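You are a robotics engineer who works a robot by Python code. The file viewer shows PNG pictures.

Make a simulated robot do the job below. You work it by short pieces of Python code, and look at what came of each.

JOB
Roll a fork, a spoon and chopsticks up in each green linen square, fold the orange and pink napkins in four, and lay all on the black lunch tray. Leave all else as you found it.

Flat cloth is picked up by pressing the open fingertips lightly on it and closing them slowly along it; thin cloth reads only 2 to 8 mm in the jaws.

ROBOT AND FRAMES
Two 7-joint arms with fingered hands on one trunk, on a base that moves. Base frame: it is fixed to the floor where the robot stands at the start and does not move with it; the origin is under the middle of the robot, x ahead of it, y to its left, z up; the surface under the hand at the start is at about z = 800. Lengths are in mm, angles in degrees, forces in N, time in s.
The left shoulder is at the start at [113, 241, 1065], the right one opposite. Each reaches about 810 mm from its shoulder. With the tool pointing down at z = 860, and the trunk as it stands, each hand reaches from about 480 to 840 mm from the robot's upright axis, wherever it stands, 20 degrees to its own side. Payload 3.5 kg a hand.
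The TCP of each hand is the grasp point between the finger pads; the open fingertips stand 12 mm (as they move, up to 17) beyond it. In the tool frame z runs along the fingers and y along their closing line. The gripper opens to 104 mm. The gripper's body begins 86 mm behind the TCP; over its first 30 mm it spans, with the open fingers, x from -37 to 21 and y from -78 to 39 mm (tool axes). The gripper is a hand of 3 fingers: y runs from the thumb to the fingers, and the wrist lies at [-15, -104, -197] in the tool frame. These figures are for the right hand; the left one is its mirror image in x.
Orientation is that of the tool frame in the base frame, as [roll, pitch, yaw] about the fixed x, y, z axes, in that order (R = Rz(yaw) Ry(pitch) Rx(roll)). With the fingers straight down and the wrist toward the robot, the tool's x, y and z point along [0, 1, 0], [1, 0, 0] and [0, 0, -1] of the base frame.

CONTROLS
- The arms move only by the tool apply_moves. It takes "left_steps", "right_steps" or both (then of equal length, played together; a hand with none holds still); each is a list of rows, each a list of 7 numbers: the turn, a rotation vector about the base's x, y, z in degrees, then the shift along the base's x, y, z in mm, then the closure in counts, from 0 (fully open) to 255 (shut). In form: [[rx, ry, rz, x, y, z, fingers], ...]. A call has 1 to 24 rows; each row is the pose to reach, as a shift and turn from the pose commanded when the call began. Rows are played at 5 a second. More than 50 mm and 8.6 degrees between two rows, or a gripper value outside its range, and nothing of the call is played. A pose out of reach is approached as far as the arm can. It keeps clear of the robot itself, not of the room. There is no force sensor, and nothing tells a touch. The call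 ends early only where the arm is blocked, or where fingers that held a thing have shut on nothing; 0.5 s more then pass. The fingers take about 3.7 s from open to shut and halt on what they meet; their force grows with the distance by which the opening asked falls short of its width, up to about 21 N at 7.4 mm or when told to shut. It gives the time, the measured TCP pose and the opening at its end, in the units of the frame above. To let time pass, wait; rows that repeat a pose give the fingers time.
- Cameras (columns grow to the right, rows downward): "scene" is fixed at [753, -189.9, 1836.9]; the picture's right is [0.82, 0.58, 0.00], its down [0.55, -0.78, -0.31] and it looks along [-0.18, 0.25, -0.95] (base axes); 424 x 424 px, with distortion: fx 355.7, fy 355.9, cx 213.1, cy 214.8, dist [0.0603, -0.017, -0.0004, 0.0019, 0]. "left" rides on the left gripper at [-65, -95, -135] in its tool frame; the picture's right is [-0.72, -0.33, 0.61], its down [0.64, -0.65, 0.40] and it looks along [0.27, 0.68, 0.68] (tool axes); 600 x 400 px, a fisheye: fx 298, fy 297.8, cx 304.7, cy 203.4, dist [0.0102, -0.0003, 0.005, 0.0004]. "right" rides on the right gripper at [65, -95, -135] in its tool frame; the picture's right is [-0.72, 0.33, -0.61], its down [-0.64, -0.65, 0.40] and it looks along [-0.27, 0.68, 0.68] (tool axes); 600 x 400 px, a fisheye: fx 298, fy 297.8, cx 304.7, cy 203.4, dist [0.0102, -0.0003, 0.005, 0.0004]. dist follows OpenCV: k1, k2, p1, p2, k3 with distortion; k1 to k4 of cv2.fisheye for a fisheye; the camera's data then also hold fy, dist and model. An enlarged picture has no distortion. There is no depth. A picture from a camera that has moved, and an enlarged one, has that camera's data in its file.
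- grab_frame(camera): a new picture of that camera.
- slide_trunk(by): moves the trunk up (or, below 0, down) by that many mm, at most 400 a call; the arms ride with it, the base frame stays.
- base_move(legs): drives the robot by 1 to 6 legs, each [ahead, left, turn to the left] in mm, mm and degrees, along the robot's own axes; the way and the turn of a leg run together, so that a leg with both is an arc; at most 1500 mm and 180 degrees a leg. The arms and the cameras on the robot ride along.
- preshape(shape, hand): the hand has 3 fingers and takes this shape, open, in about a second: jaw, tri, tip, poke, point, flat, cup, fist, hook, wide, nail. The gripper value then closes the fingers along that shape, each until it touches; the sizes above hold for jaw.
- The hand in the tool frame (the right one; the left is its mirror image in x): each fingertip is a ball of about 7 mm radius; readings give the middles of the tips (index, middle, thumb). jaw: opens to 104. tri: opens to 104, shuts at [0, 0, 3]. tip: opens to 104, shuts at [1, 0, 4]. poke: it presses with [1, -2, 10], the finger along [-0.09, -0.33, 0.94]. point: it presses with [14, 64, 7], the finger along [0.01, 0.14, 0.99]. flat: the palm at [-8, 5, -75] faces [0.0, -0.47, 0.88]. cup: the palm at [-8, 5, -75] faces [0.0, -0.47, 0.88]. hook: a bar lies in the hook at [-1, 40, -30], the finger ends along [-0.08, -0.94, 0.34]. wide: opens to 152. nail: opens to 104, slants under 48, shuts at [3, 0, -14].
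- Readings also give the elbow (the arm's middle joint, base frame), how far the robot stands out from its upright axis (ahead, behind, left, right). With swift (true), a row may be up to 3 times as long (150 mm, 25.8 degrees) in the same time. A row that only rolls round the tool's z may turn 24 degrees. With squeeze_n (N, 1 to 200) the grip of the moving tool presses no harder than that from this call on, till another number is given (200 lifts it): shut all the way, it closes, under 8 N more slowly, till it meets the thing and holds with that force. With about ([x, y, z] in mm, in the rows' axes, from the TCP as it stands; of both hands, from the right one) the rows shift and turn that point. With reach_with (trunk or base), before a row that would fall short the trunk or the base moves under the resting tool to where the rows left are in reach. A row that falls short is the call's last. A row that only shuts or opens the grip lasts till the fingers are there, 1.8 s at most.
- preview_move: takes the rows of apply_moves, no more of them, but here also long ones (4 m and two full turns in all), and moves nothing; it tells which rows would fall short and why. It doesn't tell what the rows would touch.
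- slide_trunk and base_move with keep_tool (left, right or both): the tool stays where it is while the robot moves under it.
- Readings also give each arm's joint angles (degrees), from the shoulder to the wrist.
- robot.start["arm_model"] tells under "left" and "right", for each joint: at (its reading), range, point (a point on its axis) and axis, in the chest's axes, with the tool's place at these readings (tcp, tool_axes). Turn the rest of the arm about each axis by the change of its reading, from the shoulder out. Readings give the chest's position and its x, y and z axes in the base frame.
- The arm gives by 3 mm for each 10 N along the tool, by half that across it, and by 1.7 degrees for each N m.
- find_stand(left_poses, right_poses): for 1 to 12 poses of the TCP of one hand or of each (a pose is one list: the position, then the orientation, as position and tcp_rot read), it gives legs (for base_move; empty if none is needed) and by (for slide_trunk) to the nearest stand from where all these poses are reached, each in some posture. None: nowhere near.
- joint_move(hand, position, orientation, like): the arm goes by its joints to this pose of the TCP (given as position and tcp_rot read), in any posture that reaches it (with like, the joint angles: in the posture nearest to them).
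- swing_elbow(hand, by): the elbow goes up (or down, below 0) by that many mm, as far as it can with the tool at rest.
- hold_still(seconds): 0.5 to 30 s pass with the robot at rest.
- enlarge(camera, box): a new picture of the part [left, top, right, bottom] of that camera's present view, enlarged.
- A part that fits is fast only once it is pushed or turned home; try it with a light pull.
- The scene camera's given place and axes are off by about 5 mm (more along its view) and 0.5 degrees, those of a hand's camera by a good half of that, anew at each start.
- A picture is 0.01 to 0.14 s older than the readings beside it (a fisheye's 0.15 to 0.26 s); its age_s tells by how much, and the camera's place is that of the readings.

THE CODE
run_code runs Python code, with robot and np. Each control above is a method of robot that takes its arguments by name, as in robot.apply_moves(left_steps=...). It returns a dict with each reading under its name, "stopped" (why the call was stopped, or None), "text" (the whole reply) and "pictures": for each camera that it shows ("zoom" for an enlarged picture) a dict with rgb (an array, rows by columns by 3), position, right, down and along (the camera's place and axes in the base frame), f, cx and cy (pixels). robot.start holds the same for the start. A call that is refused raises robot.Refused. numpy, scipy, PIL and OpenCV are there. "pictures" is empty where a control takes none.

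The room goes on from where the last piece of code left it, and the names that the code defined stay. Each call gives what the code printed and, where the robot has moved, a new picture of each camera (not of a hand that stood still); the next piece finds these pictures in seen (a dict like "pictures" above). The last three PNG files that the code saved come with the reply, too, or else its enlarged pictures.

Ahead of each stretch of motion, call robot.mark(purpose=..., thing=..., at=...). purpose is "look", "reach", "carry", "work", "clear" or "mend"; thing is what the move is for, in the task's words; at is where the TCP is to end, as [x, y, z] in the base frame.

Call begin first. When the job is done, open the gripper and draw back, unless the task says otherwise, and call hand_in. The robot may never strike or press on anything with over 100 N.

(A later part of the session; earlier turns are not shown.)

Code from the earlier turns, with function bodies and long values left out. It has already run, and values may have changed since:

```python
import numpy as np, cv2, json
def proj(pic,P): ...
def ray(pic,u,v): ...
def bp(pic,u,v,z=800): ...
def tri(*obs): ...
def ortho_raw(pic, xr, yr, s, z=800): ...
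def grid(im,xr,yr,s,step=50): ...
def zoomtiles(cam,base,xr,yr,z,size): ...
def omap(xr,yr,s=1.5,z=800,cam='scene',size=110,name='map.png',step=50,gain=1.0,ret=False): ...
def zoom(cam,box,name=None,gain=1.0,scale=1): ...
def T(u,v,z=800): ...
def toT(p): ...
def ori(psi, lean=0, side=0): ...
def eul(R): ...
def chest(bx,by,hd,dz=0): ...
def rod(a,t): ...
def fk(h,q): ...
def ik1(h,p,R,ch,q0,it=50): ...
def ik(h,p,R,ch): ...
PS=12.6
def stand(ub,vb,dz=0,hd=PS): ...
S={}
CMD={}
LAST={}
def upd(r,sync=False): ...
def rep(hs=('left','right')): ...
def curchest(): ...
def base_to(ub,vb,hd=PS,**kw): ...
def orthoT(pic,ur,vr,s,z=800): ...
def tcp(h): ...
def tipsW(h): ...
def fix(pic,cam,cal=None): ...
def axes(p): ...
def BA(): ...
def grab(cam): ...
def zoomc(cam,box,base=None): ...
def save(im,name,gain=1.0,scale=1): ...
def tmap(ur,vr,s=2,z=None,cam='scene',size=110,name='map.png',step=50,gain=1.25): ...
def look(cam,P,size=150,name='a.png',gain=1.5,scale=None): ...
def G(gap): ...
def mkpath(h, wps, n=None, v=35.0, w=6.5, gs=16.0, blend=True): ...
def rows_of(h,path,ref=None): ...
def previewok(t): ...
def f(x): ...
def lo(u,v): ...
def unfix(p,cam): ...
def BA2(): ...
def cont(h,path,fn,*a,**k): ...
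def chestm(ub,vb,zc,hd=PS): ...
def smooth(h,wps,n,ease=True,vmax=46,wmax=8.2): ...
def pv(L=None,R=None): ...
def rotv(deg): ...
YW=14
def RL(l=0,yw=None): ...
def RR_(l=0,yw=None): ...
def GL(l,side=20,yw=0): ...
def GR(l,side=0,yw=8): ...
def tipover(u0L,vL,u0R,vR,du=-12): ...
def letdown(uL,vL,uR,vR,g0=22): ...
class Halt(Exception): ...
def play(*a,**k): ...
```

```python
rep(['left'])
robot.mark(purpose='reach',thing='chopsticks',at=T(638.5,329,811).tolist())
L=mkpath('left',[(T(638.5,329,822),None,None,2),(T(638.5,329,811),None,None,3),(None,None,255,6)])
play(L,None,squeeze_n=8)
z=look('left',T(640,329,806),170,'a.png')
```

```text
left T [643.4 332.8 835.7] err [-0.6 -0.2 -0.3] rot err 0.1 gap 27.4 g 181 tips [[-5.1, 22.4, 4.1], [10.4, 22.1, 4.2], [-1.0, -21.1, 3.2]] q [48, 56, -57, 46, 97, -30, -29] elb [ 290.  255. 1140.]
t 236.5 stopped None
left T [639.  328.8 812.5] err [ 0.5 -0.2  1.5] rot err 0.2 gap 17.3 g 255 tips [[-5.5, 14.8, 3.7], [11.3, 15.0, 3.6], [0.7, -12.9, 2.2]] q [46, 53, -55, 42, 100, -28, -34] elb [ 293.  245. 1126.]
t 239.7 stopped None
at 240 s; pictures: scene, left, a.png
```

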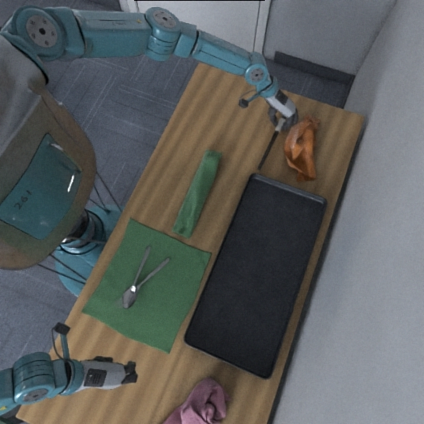

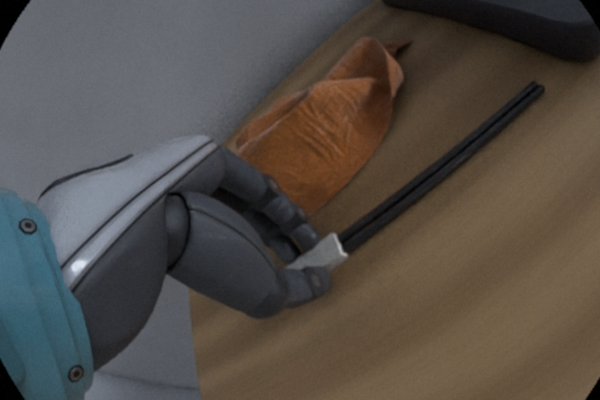

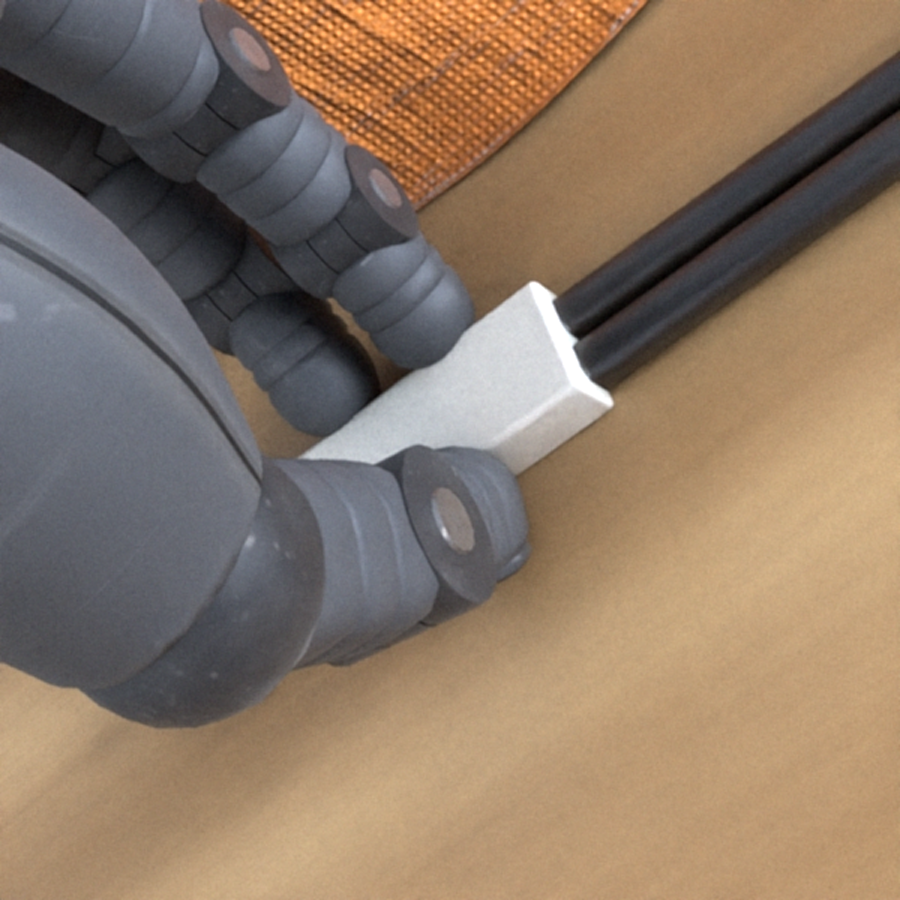

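```python
robot.mark(purpose='carry',thing='chopsticks',at=T(505,-225,845).tolist())
R0=CMD['left'][1]
L=mkpath('left',[(T(638,329,835),None,None,3)])
play(L,None,quiet=True); print(S['left_finger_gap'])
if S['left_finger_gap']>12:
    L=smooth('left',[(T(620,315,875),R0,None),(T(560,150,900),R0,None),(T(520,-80,895),ori(PS,-2),None),(T(508,-205,865),ori(PS,-1),None),(T(505,-225,845),ori(PS,-1),None)],20)
    play(L,None)
    z=look('left',T(450,-280,806),260,'a.png')
    tmap((360,560),(-440,-140),s=3,z=803,cam='scene',name='map.png',step=20)
```

```text
15.8
STOP t: 241.9
left_position: [531.8, 432.4, 880.3]
left_tcp_rot: [176.9, 0.0, 102.6]
left_finger_gap: 0.0
left_shape: jaw
left_fingertips: [[-6.4, 6.0, 4.6], [10.6, 4.2, 4.0], [0.8, -5.6, 4.1]]
left_joint angles: [47.7, 70.2, -64.7, 72.4, 80.8, -26.9, 1.0]
left_elbow: [174.0, 341.0, 1184.0]
right_position: [605.5, -381.2, 911.9]
right_tcp_rot: [-178.8, -6.3, 109.7]
right_finger_gap: 33.5
right_shape: jaw
right_fingertips: [[5.4, 23.5, 4.2], [-10.5, 24.4, 3.4], [0.1, -24.6, 2.4]]
right_joint angles: [24.1, 69.6, -44.2, 124.2, 37.9, -52.9, 51.2]
right_elbow: [364.0, -674.0, 1158.0]
left joints allow a turn about the tool's z of: [0.0, 0.0]
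trunk travel left (down, up): [-364.0, 390.0]
robot x, y, heading: [144.1, -193.0, 12.5]
stands out: [560.0, 240.0, 600.0, 590.0]
chest position: [172.9, -187.6, 1270.0]
chest axes: [[0.9729, 0.2164, -0.0816], [-0.2172, 0.9761, 0.0001], [0.0797, 0.0176, 0.996
left T [613.3 306.  880.3] err [108.3 531.   35.3] rot err 2.1 gap 0.0 g 255 tips [[-6.4, 6.0, 4.6], [10.6, 4.2, 4.0], [0.8, -5.6, 4.1]] q [48, 70, -65, 72, 81, -27, 1] elb [ 244.  295. 1184.]
t 241.9 stopped stopped in row 5 (left hand): the held thing left the tool; the commanded pose is now the measured one
Traceback (most recent call last):
  File "code87", line 7, in <module>
    play(L,None)
    ~~~~^^^^^^^^
  File "code73", line 6, in play
    if r is None: raise Halt('stopped')
                  ^^^^^^^^^^^^^^^^^^^^^
Halt: stopped
at 242 s; pictures: scene, left
```

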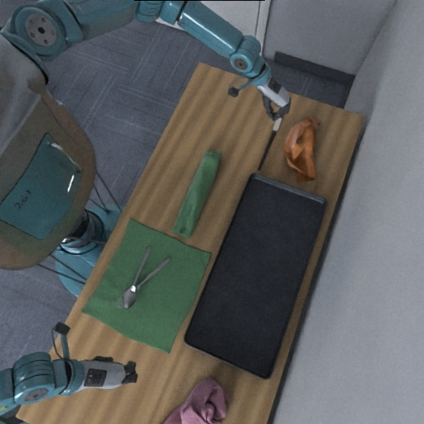

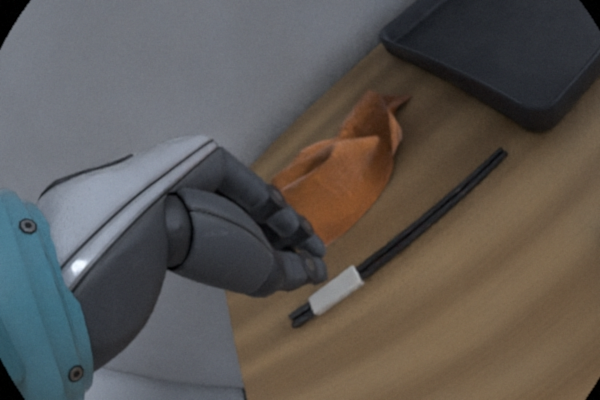

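```python
upd(dict(LAST),'left'); CMD['left'][2]=255
z=look('left',T(640,329,806),120,'a.png')
tmap((560,720),(130,420),s=3,z=806,cam='left',size=200,name='map.png',step=20)
tmap((560,720),(130,420),s=3,z=806,cam='scene',name='map2.png',step=20)
```

```text
at 242 s; pictures: a.png, map.png, map2.png
```

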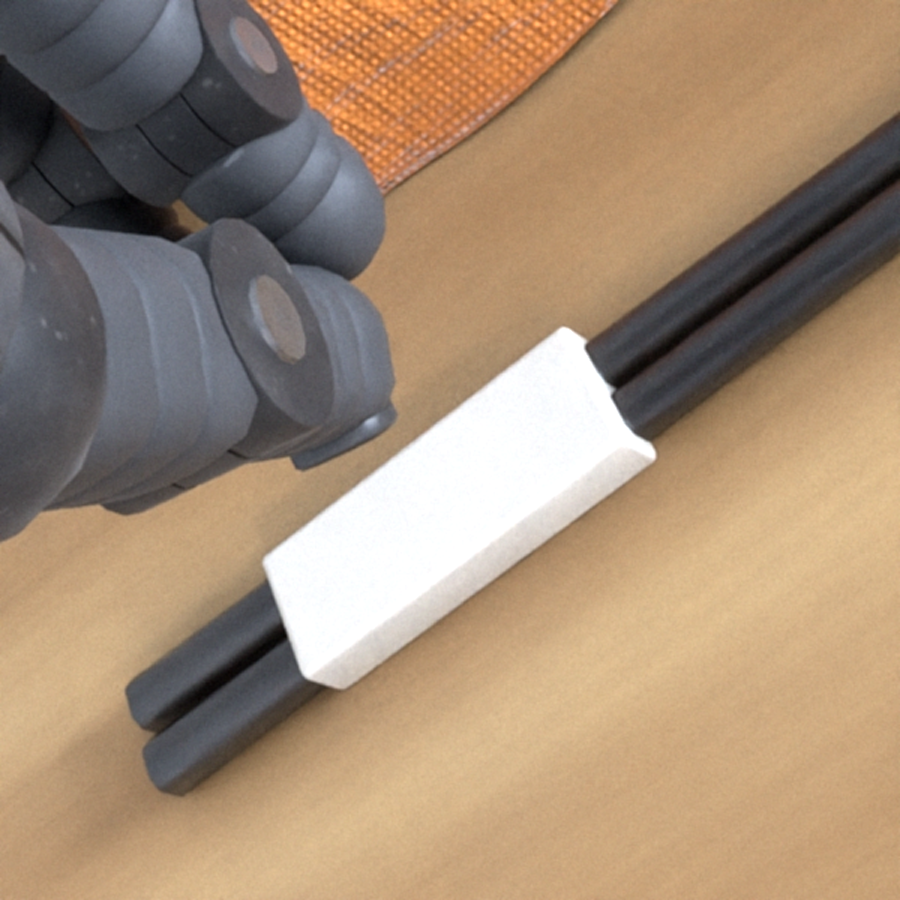

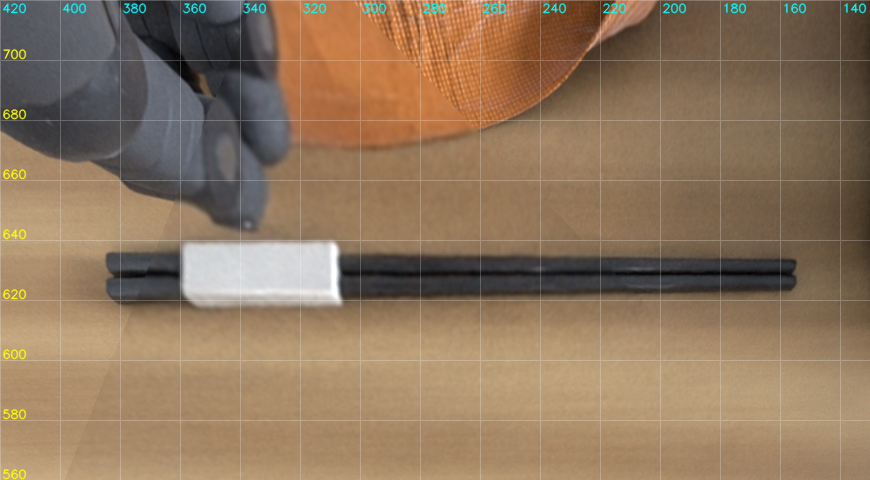

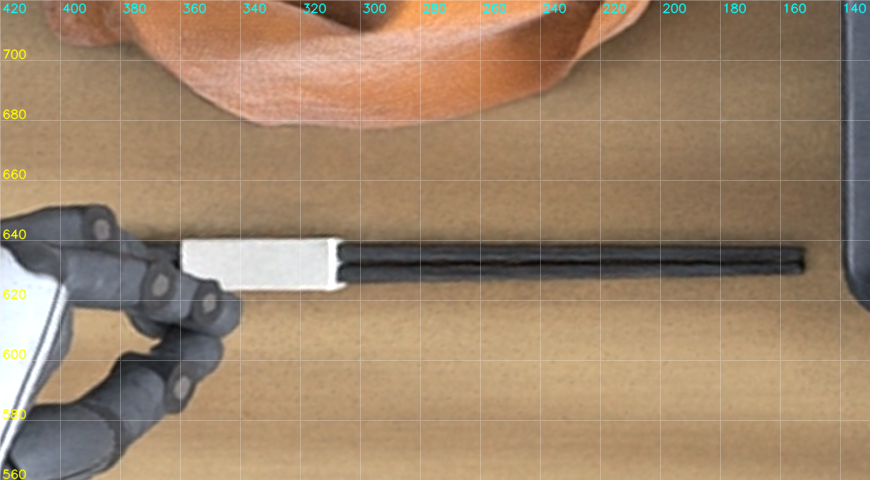

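```python
robot.mark(purpose='mend',thing='chopsticks',at=T(630,293,800).tolist())
r=upd(robot.preshape(shape='nail',hand='left'),'left'); CMD['left'][2]=0
rep(['left'])
L=mkpath('left',[(T(626,298,868),ori(PS,0),G(60),8),(T(629,294,822),ori(PS,0),G(25),8)])
play(L,None)
print(np.round([toT(p) for p in tipsW('left')],1))
z=look('left',T(630,293,812),170,'a.png')
```

```text
left T [613.2 306.  880.2] err [0. 0. 0.] rot err 0.0 gap 94.3 g 0 tips [[-0.1, 53.0, 3.5], [8.0, -5.0, -44.0], [1.0, -56.1, 1.3]] q [48, 70, -65, 72, 81, -27, 1] elb [ 244.  295. 1184.]
t 242.9 stopped None
left T [628.8 293.6 822.2] err [-0.2 -0.4  0.2] rot err 0.2 gap 27.7 g 194 tips [[-1.5, 19.0, -13.9], [8.3, -4.2, -47.1], [-2.5, -22.6, -15.0]] q [47, 59, -64, 58, 84, -28, -8] elb [ 279.  263. 1145.]
t 247.1 stopped None
[[647.8 292.  836.1]
 [624.7 301.8 869.3]
 [606.2 291.1 837.2]]
at 247 s; pictures: scene, left, a.png
```

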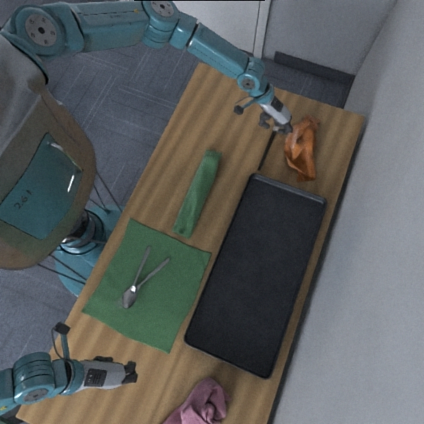

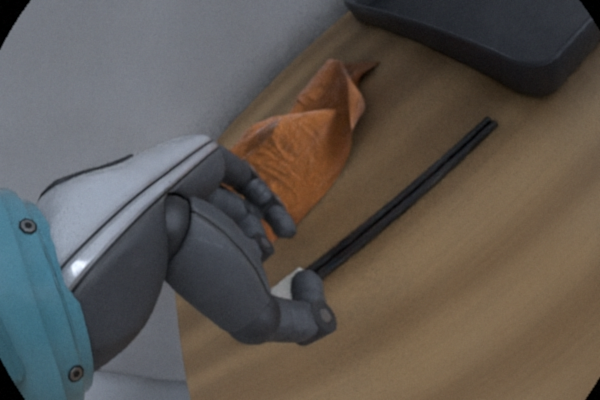

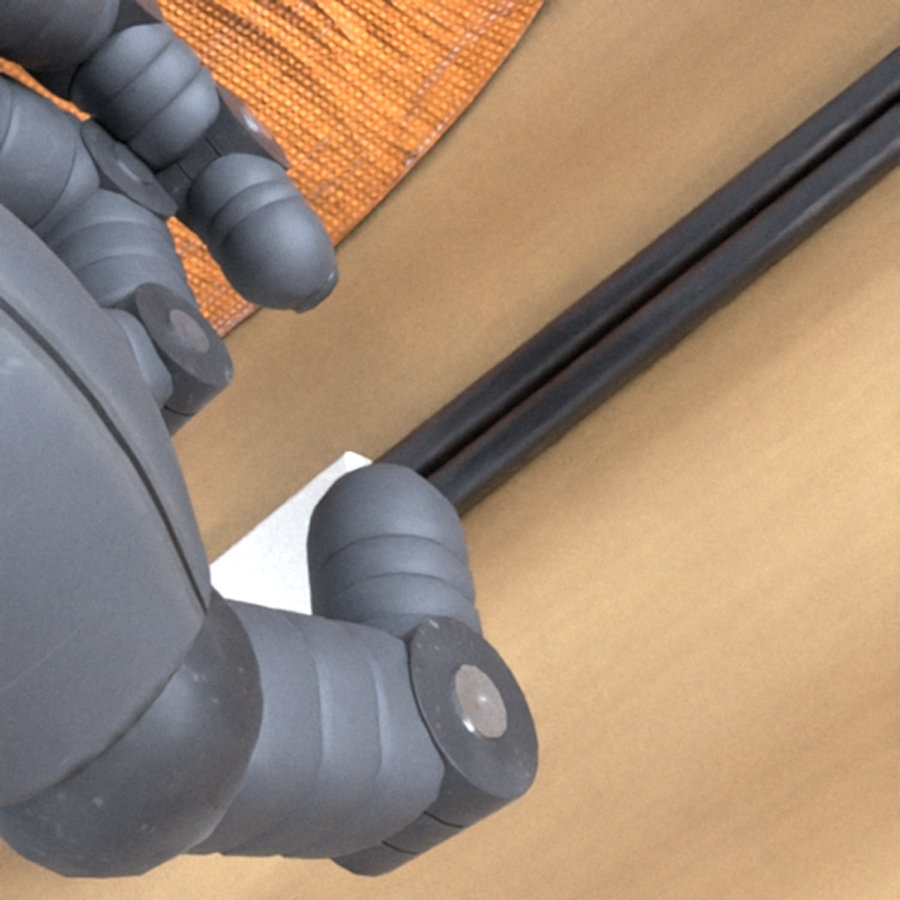

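```python
L=mkpath('left',[(T(631.5,294,806),None,None,2),(T(631.5,294,797),None,None,2),(T(631.5,294,792),None,None,2)])
play(L,None)
print(np.round([toT(p) for p in tipsW('left')],1))
z=look('left',T(630,293,805),150,'a.png')
```

```text
left T [631.7 294.1 793. ] err [0.2 0.1 1. ] rot err 0.1 gap 25.6 g 194 tips [[-2.3, 20.0, -13.7], [8.3, -4.2, -47.1], [-3.2, -21.3, -15.0]] q [46, 53, -62, 49, 89, -26, -17] elb [ 291.  246. 1125.]
t 248.9 stopped None
[[651.7 291.7 806.7]
 [627.5 302.3 840.1]
 [610.4 290.9 808. ]]
at 249 s; pictures: scene, left, a.png
```

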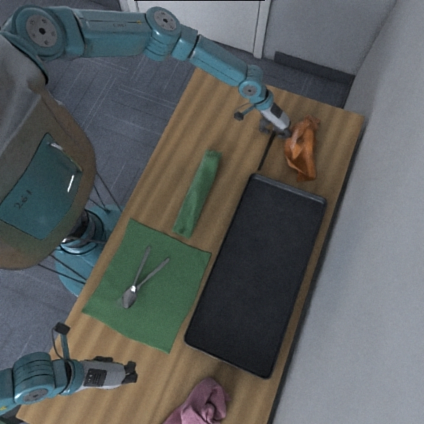

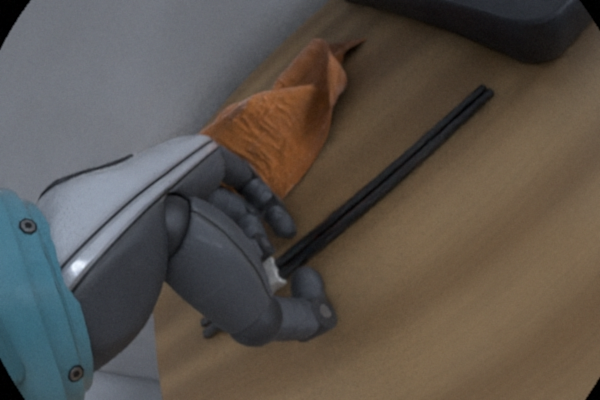

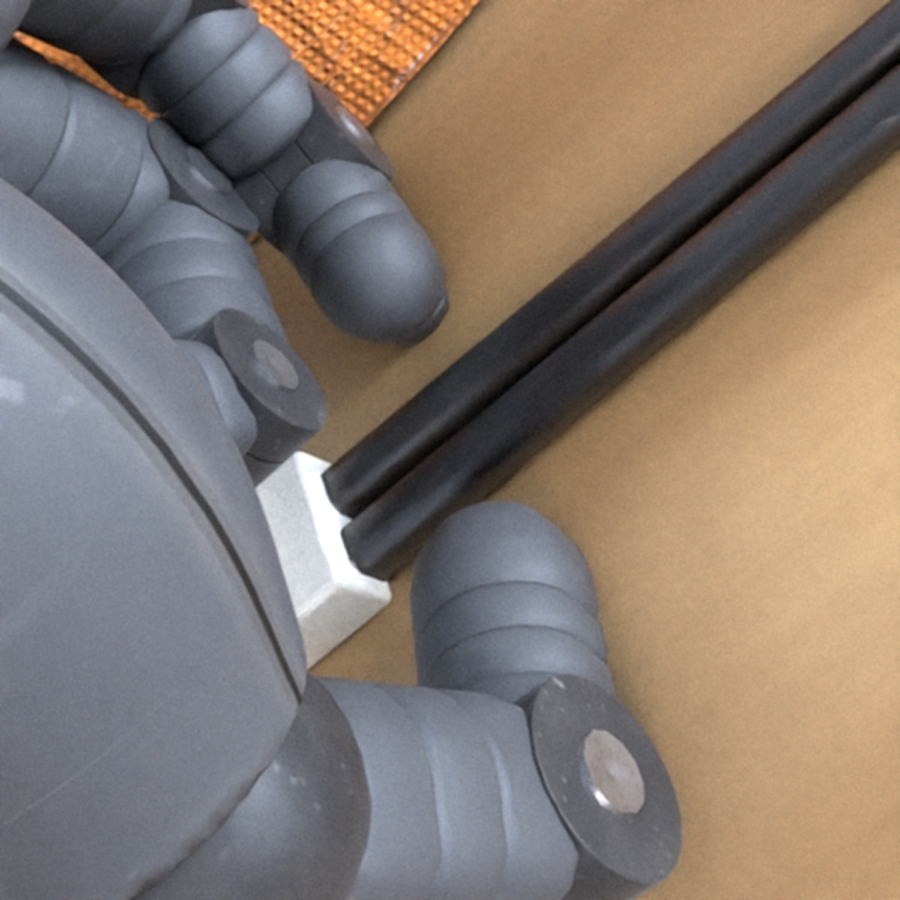

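```python
L=mkpath('left',[(T(631.5,294,791),None,None,1),(None,None,255,1),(None,None,255,3)])
play(L,None,squeeze_n=5)
L=mkpath('left',[(T(631.5,294,823),None,None,4)])
play(L,None)
z=look('left',T(630,293,835),150,'a.png')
```

```text
left T [632.7 294.1 792.9] err [1.2 0.1 1.9] rot err 0.3 gap 9.0 g 255 tips [[-4.0, 10.2, -13.9], [9.0, -3.2, -56.6], [-2.9, -13.1, -15.2]] q [46, 53, -62, 48, 89, -26, -18] elb [ 291.  246. 1125.]
t 251.3 stopped None
left T [632.1 294.2 823.6] err [0.6 0.2 0.6] rot err 0.2 gap 8.6 g 255 tips [[-4.0, 10.2, -13.9], [9.1, -3.6, -56.9], [-2.9, -13.1, -15.2]] q [47, 58, -63, 57, 83, -28, -8] elb [ 280.  262. 1144.]
t 252.5 stopped None
at 253 s; pictures: scene, left, a.png
```

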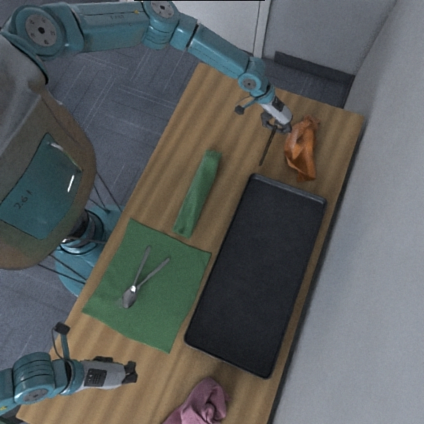

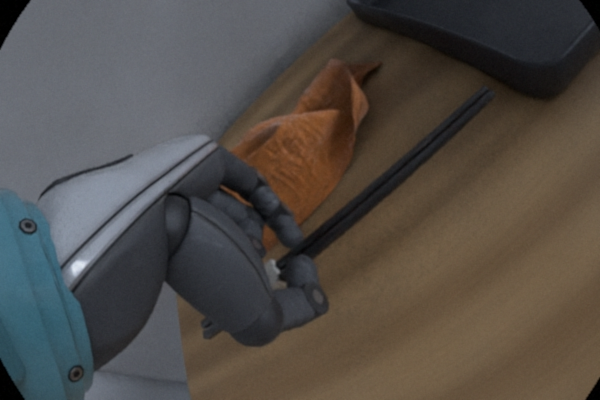

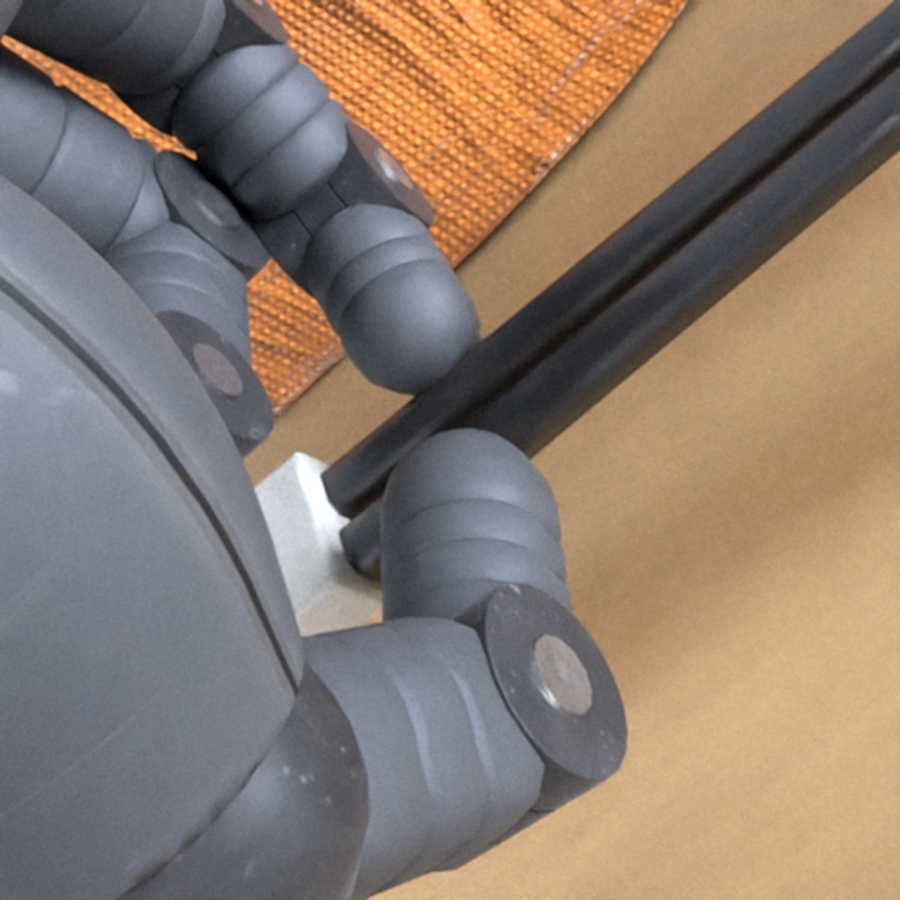

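```python
robot.mark(purpose='carry',thing='chopsticks',at=T(512,-275,825).tolist())
R0=CMD['left'][1]
L=smooth('left',[(T(622,285,855),R0,None),(T(570,140,875),R0,None),(T(525,-100,872),R0,None),(T(513,-250,845),R0,None),(T(512,-275,825),R0,None)],21)
play(L,None)
z=look('left',T(450,-290,806),300,'a.png')
tmap((360,560),(-440,-140),s=3,z=803,cam='scene',name='map.png',step=20)
tmap((360,560),(-440,-140),s=3,z=803,cam='left',size=200,name='map2.png',step=20)
```

```text
left T [ 512.2 -275.4  824.6] err [ 0.2 -0.4 -0.4] rot err 0.2 gap 7.9 g 255 tips [[-2.6, 9.3, -14.2], [9.1, -3.6, -56.9], [-3.1, -14.0, -14.0]] q [41, 3, -78, 89, 0, -86, 78] elb [ 332.    9. 1029.]
t 257.2 stopped None
at 257 s; pictures: scene, left, a.png, map.png, map2.png
```

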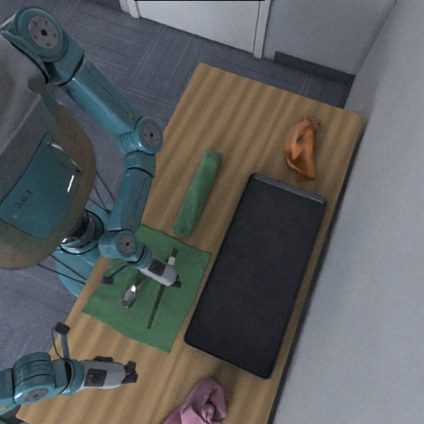

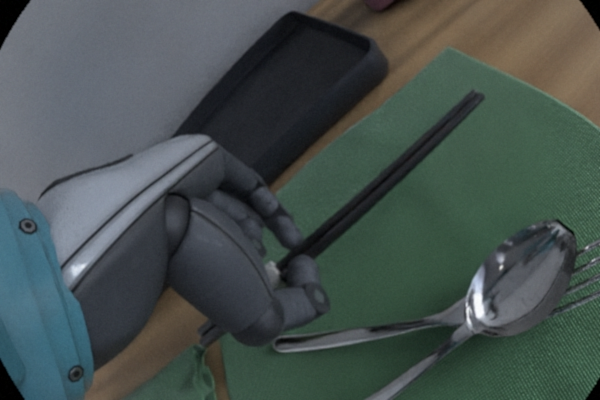

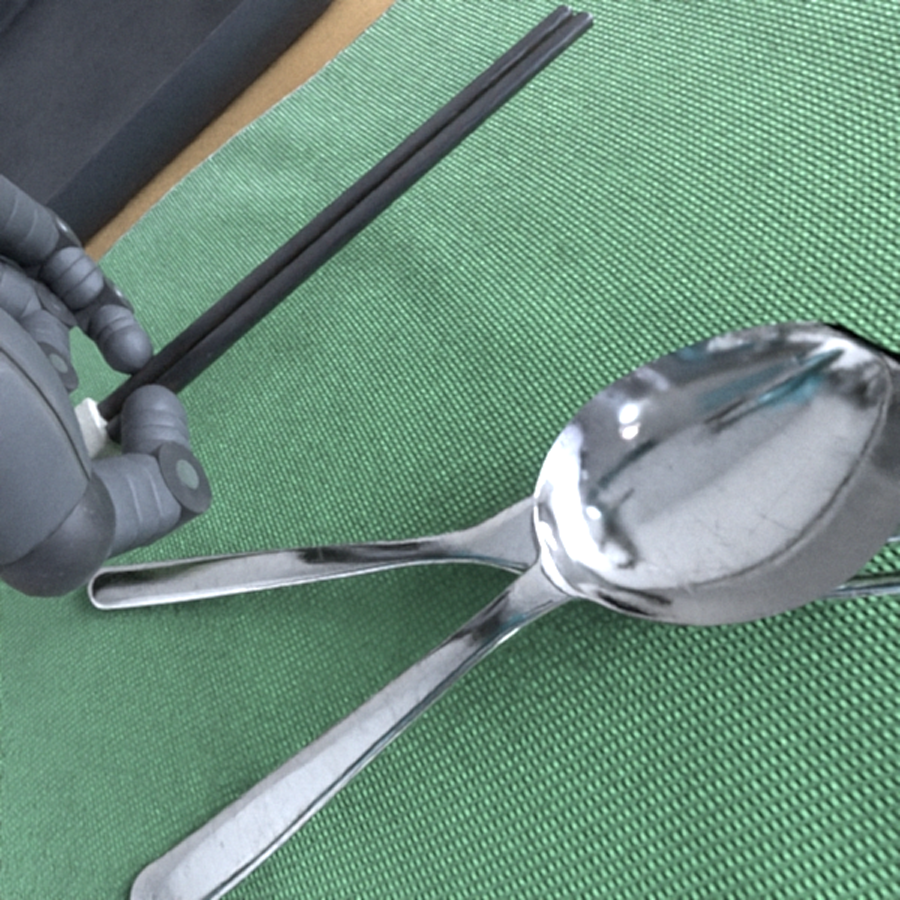

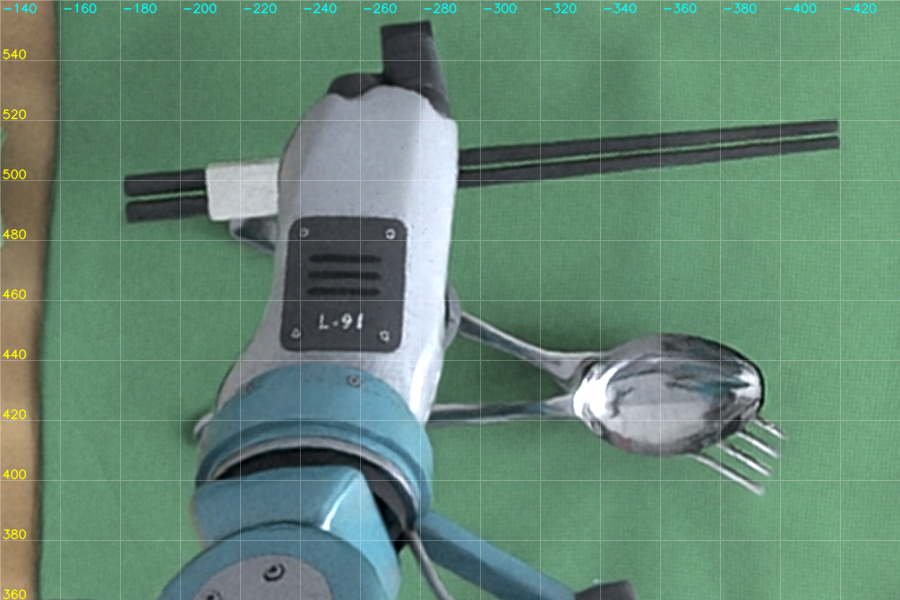

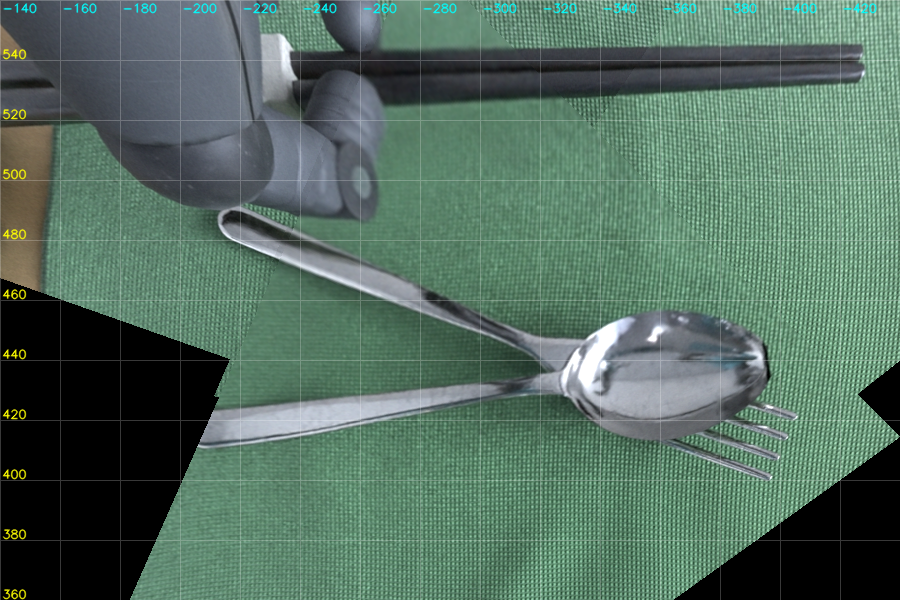

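```python
sc=grab('scene'); lf=grab('left')
def triT(a,b,z=803,ca=None,cb=None):
    ca=ca or sc; cb=cb or lf
    pa=proj(ca,T(a[0],a[1],z)); pb=proj(cb,T(b[0],b[1],z))
    r=tri((ca,*np.ravel(pa)),(cb,*np.ravel(pb)))
    return r
for n,a,b in [('tip',(515,-419),(539,-427)),('forkend',(484,-216),(487,-213)),('tine',(396,-394),(400.5,-397)),('spoontip',(431,-394.5),(437,-396)),('neck',(455,-292),(454,-292))]:
    r=triT(a,b); print(n,r if not isinstance(r,np.ndarray) else np.round(toT(r),1), np.round(toT(r[0]),1) if isinstance(r,tuple) else '')
z=look('left',T(512,-205,836),120,'a.png')
print(np.round([toT(p) for p in tipsW('left')],1))
```

```text
tip (array([ 597.93093037, -292.29559957,  826.2031324 ]), [1.7, 1.7]) [ 519.8 -415.7  826.2]
forkend (array([ 520.46499707, -105.4562215 ,  807.46015318]), [0.1, 0.1]) [ 484.9 -216.5  807.5]
tine (array([ 476.87596238, -295.7108497 ,  816.83073644]), [1.1, 1.1]) [ 400.9 -392.6  816.8]
spoontip (array([ 509.90052084, -288.55266848,  814.64469517]), [1.2, 1.2]) [ 434.7 -392.8  814.6]
neck (array([ 507.18093696, -185.38784654,  801.47313497]), [0.1, 0.1]) [ 454.5 -291.6  801.5]
[[ 521.4 -278.   838.8]
 [ 508.5 -266.4  881.5]
 [ 498.1 -278.5  838.6]]
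at 257 s; pictures: a.png
```

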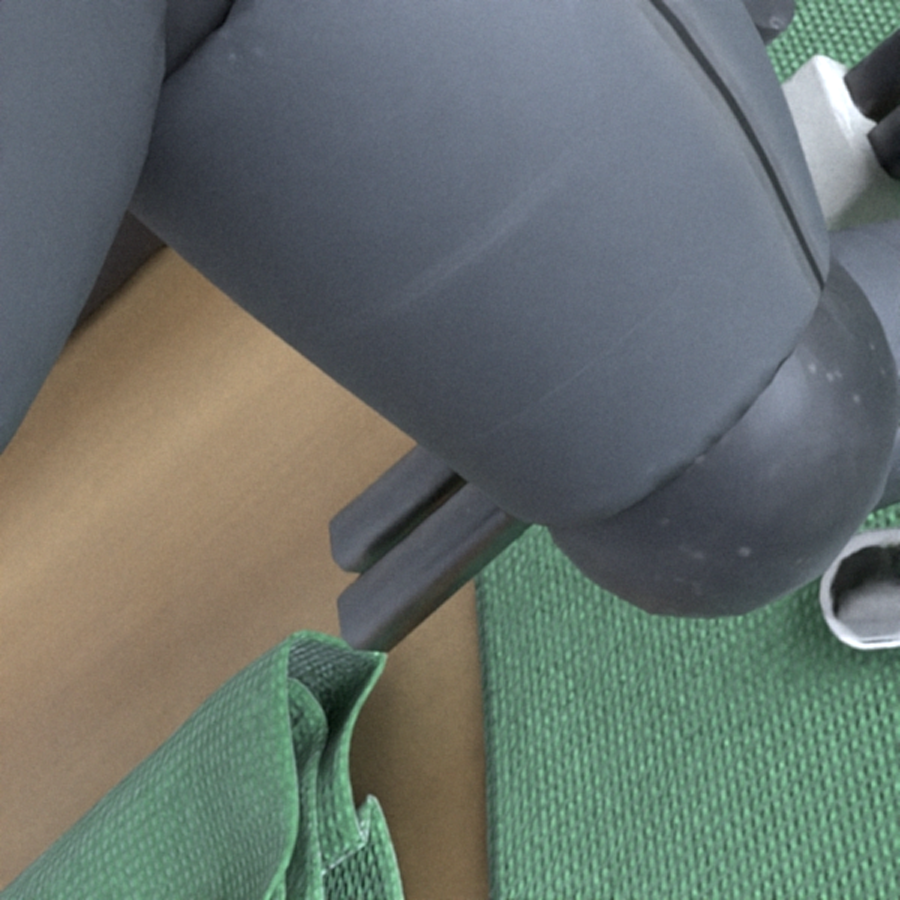

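```python
robot.mark(purpose='carry',thing='chopsticks',at=T(460,-275,795.5).tolist())
R1=ori(PS+1,0,5)
L=mkpath('left',[(T(516,-275,805),R1,None,3),(T(515,-275,795.5),R1,None,3),(T(487,-275,795.5),R1,None,6)])
play(L,None)
z=look('left',T(460,-260,806),260,'a.png')
tmap((360,560),(-440,-140),s=3,z=805,cam='scene',name='map.png',step=20)
```

```text
left T [ 487.  -275.1  795.8] err [ 0.  -0.1  0.3] rot err 0.1 gap 7.9 g 255 tips [[-2.6, 9.3, -14.2], [9.1, -3.6, -56.9], [-3.1, -14.0, -14.0]] q [36, 6, -80, 91, -4, -80, 84] elb [ 311.   25. 1012.]
t 260.1 stopped None
at 260 s; pictures: scene, left, a.png, map.png
```

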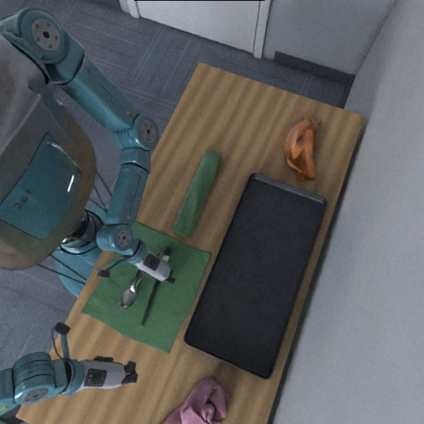

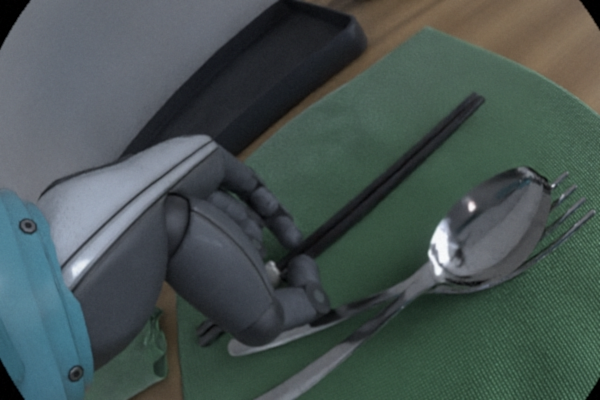

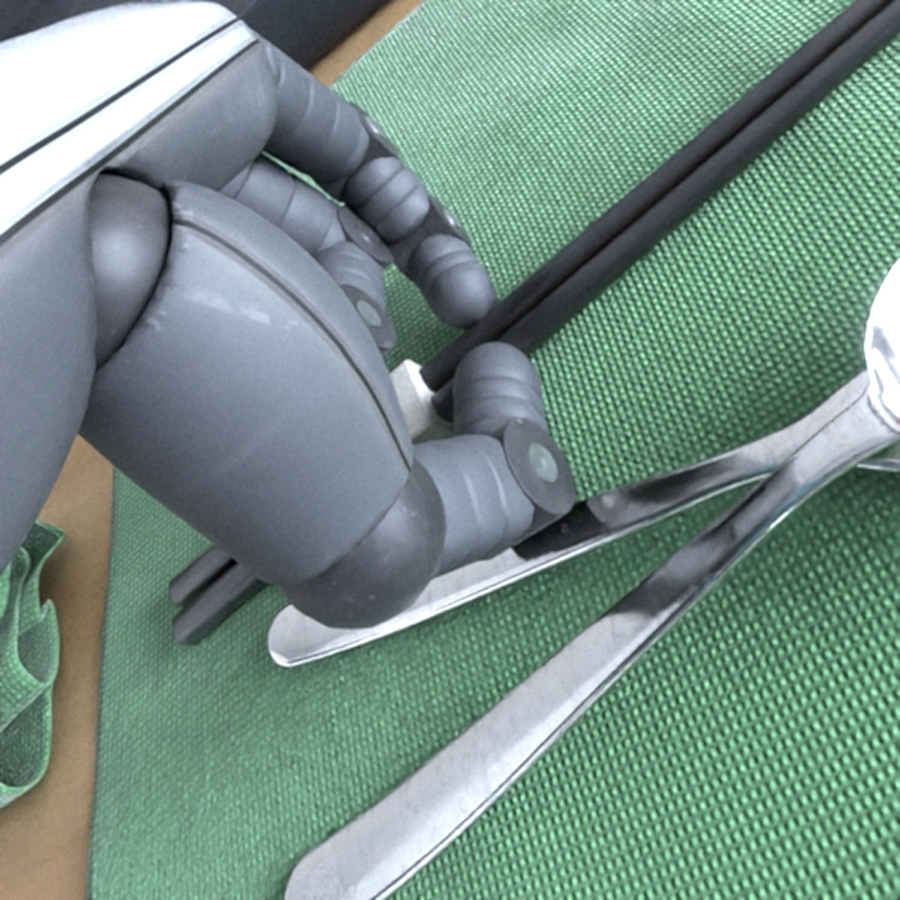

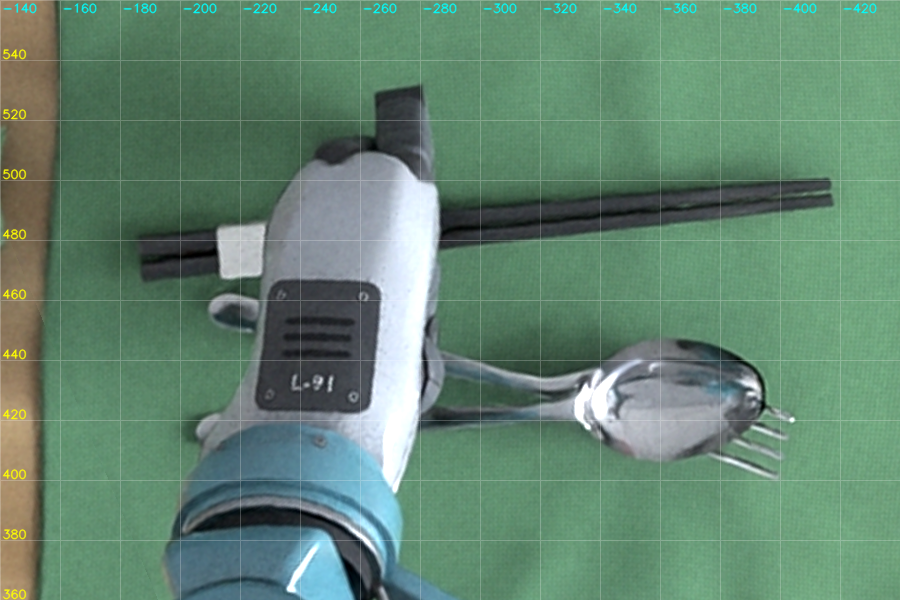

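```python
R2=ori(PS-4,13,5)
L=mkpath('left',[(T(474,-275,795.5),ori(PS-1,0,5),None,3),(T(466,-275,798.5),ori(PS-3,9,5),None,3),(T(456,-275,798.5),R2,None,3)])
try:
    play(L,None)
    z=look('left',T(450,-270,806),260,'a.png')
    tmap((360,560),(-440,-140),s=3,z=805,cam='scene',name='map.png',step=20)
except Halt: pass
```

```text
left T [ 455.7 -274.8  798.3] err [-0.3  0.2 -0.2] rot err 0.4 gap 7.9 g 255 tips [[-2.6, 9.3, -14.2], [9.1, -3.6, -56.9], [-3.0, -12.6, -15.3]] q [38, 7, -77, 92, 11, -83, 75] elb [ 318.   28. 1018.]
t 262.3 stopped None
at 262 s; pictures: scene, left, a.png, map.png
```

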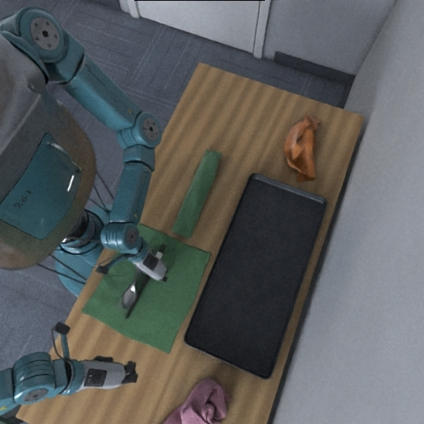

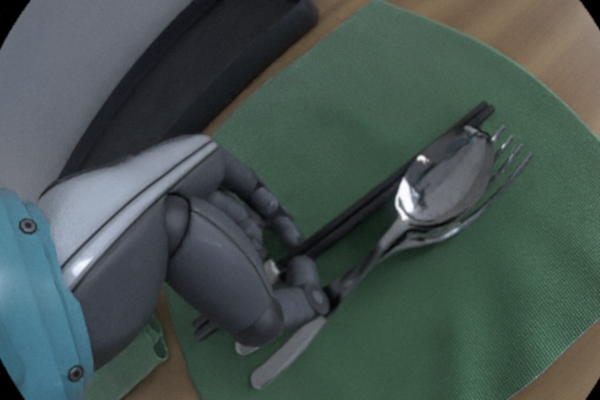

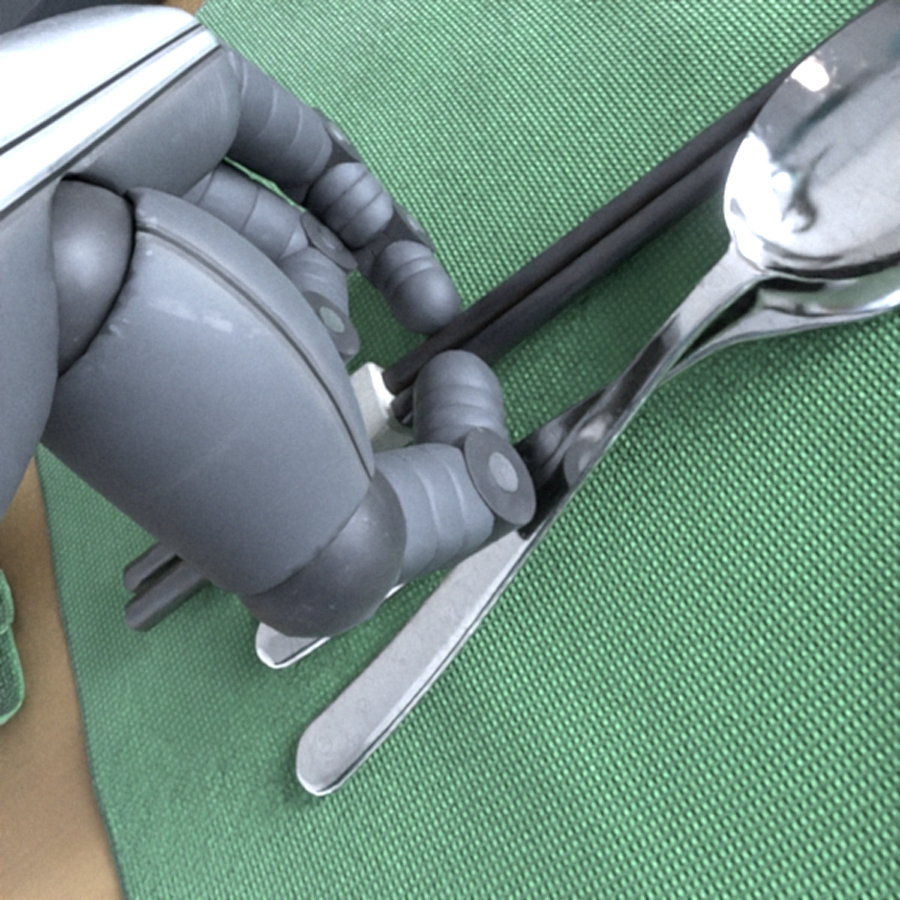

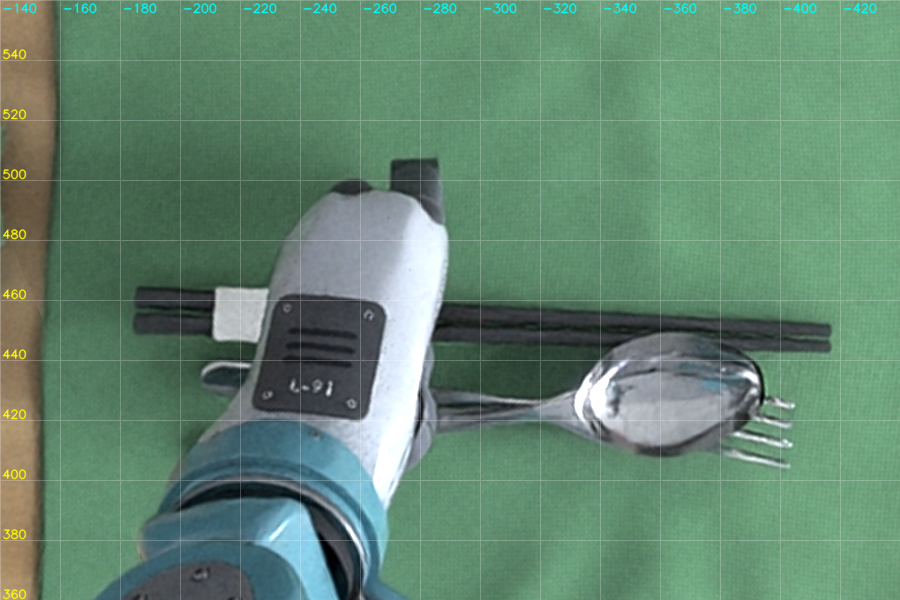

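```python
robot.mark(purpose='clear',thing='chopsticks',at=T(445,-240,880).tolist())
L=mkpath('left',[(T(459,-275,799),None,G(23),4),(T(460,-275,812),None,G(26),2),(T(455,-262,850),ori(PS-6,6,2),G(34),3),(T(440,-240,885),RL(0,10),G(40),3)])
play(L,None)
tmap((290,630),(-490,-120),s=2.5,z=802,cam='scene',name='map.png',step=20)
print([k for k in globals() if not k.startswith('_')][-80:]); print(YW)
```

```text
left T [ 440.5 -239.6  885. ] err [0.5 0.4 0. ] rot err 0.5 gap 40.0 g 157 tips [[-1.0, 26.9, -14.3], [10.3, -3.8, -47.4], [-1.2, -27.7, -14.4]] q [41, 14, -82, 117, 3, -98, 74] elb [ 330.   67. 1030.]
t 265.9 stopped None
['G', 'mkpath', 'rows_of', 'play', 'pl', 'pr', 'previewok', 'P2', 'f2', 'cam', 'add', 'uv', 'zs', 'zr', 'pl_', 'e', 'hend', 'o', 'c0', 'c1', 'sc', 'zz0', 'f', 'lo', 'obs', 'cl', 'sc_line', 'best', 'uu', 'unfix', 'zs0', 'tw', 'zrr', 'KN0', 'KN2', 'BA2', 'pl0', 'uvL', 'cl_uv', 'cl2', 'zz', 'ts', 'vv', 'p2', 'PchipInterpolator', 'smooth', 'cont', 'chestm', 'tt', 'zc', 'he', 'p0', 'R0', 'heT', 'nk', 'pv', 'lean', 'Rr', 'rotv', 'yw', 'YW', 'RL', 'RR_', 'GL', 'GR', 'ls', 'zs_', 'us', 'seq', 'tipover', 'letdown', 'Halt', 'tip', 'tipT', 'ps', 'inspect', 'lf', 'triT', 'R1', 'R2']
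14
at 266 s; pictures: scene, left, map.png
```

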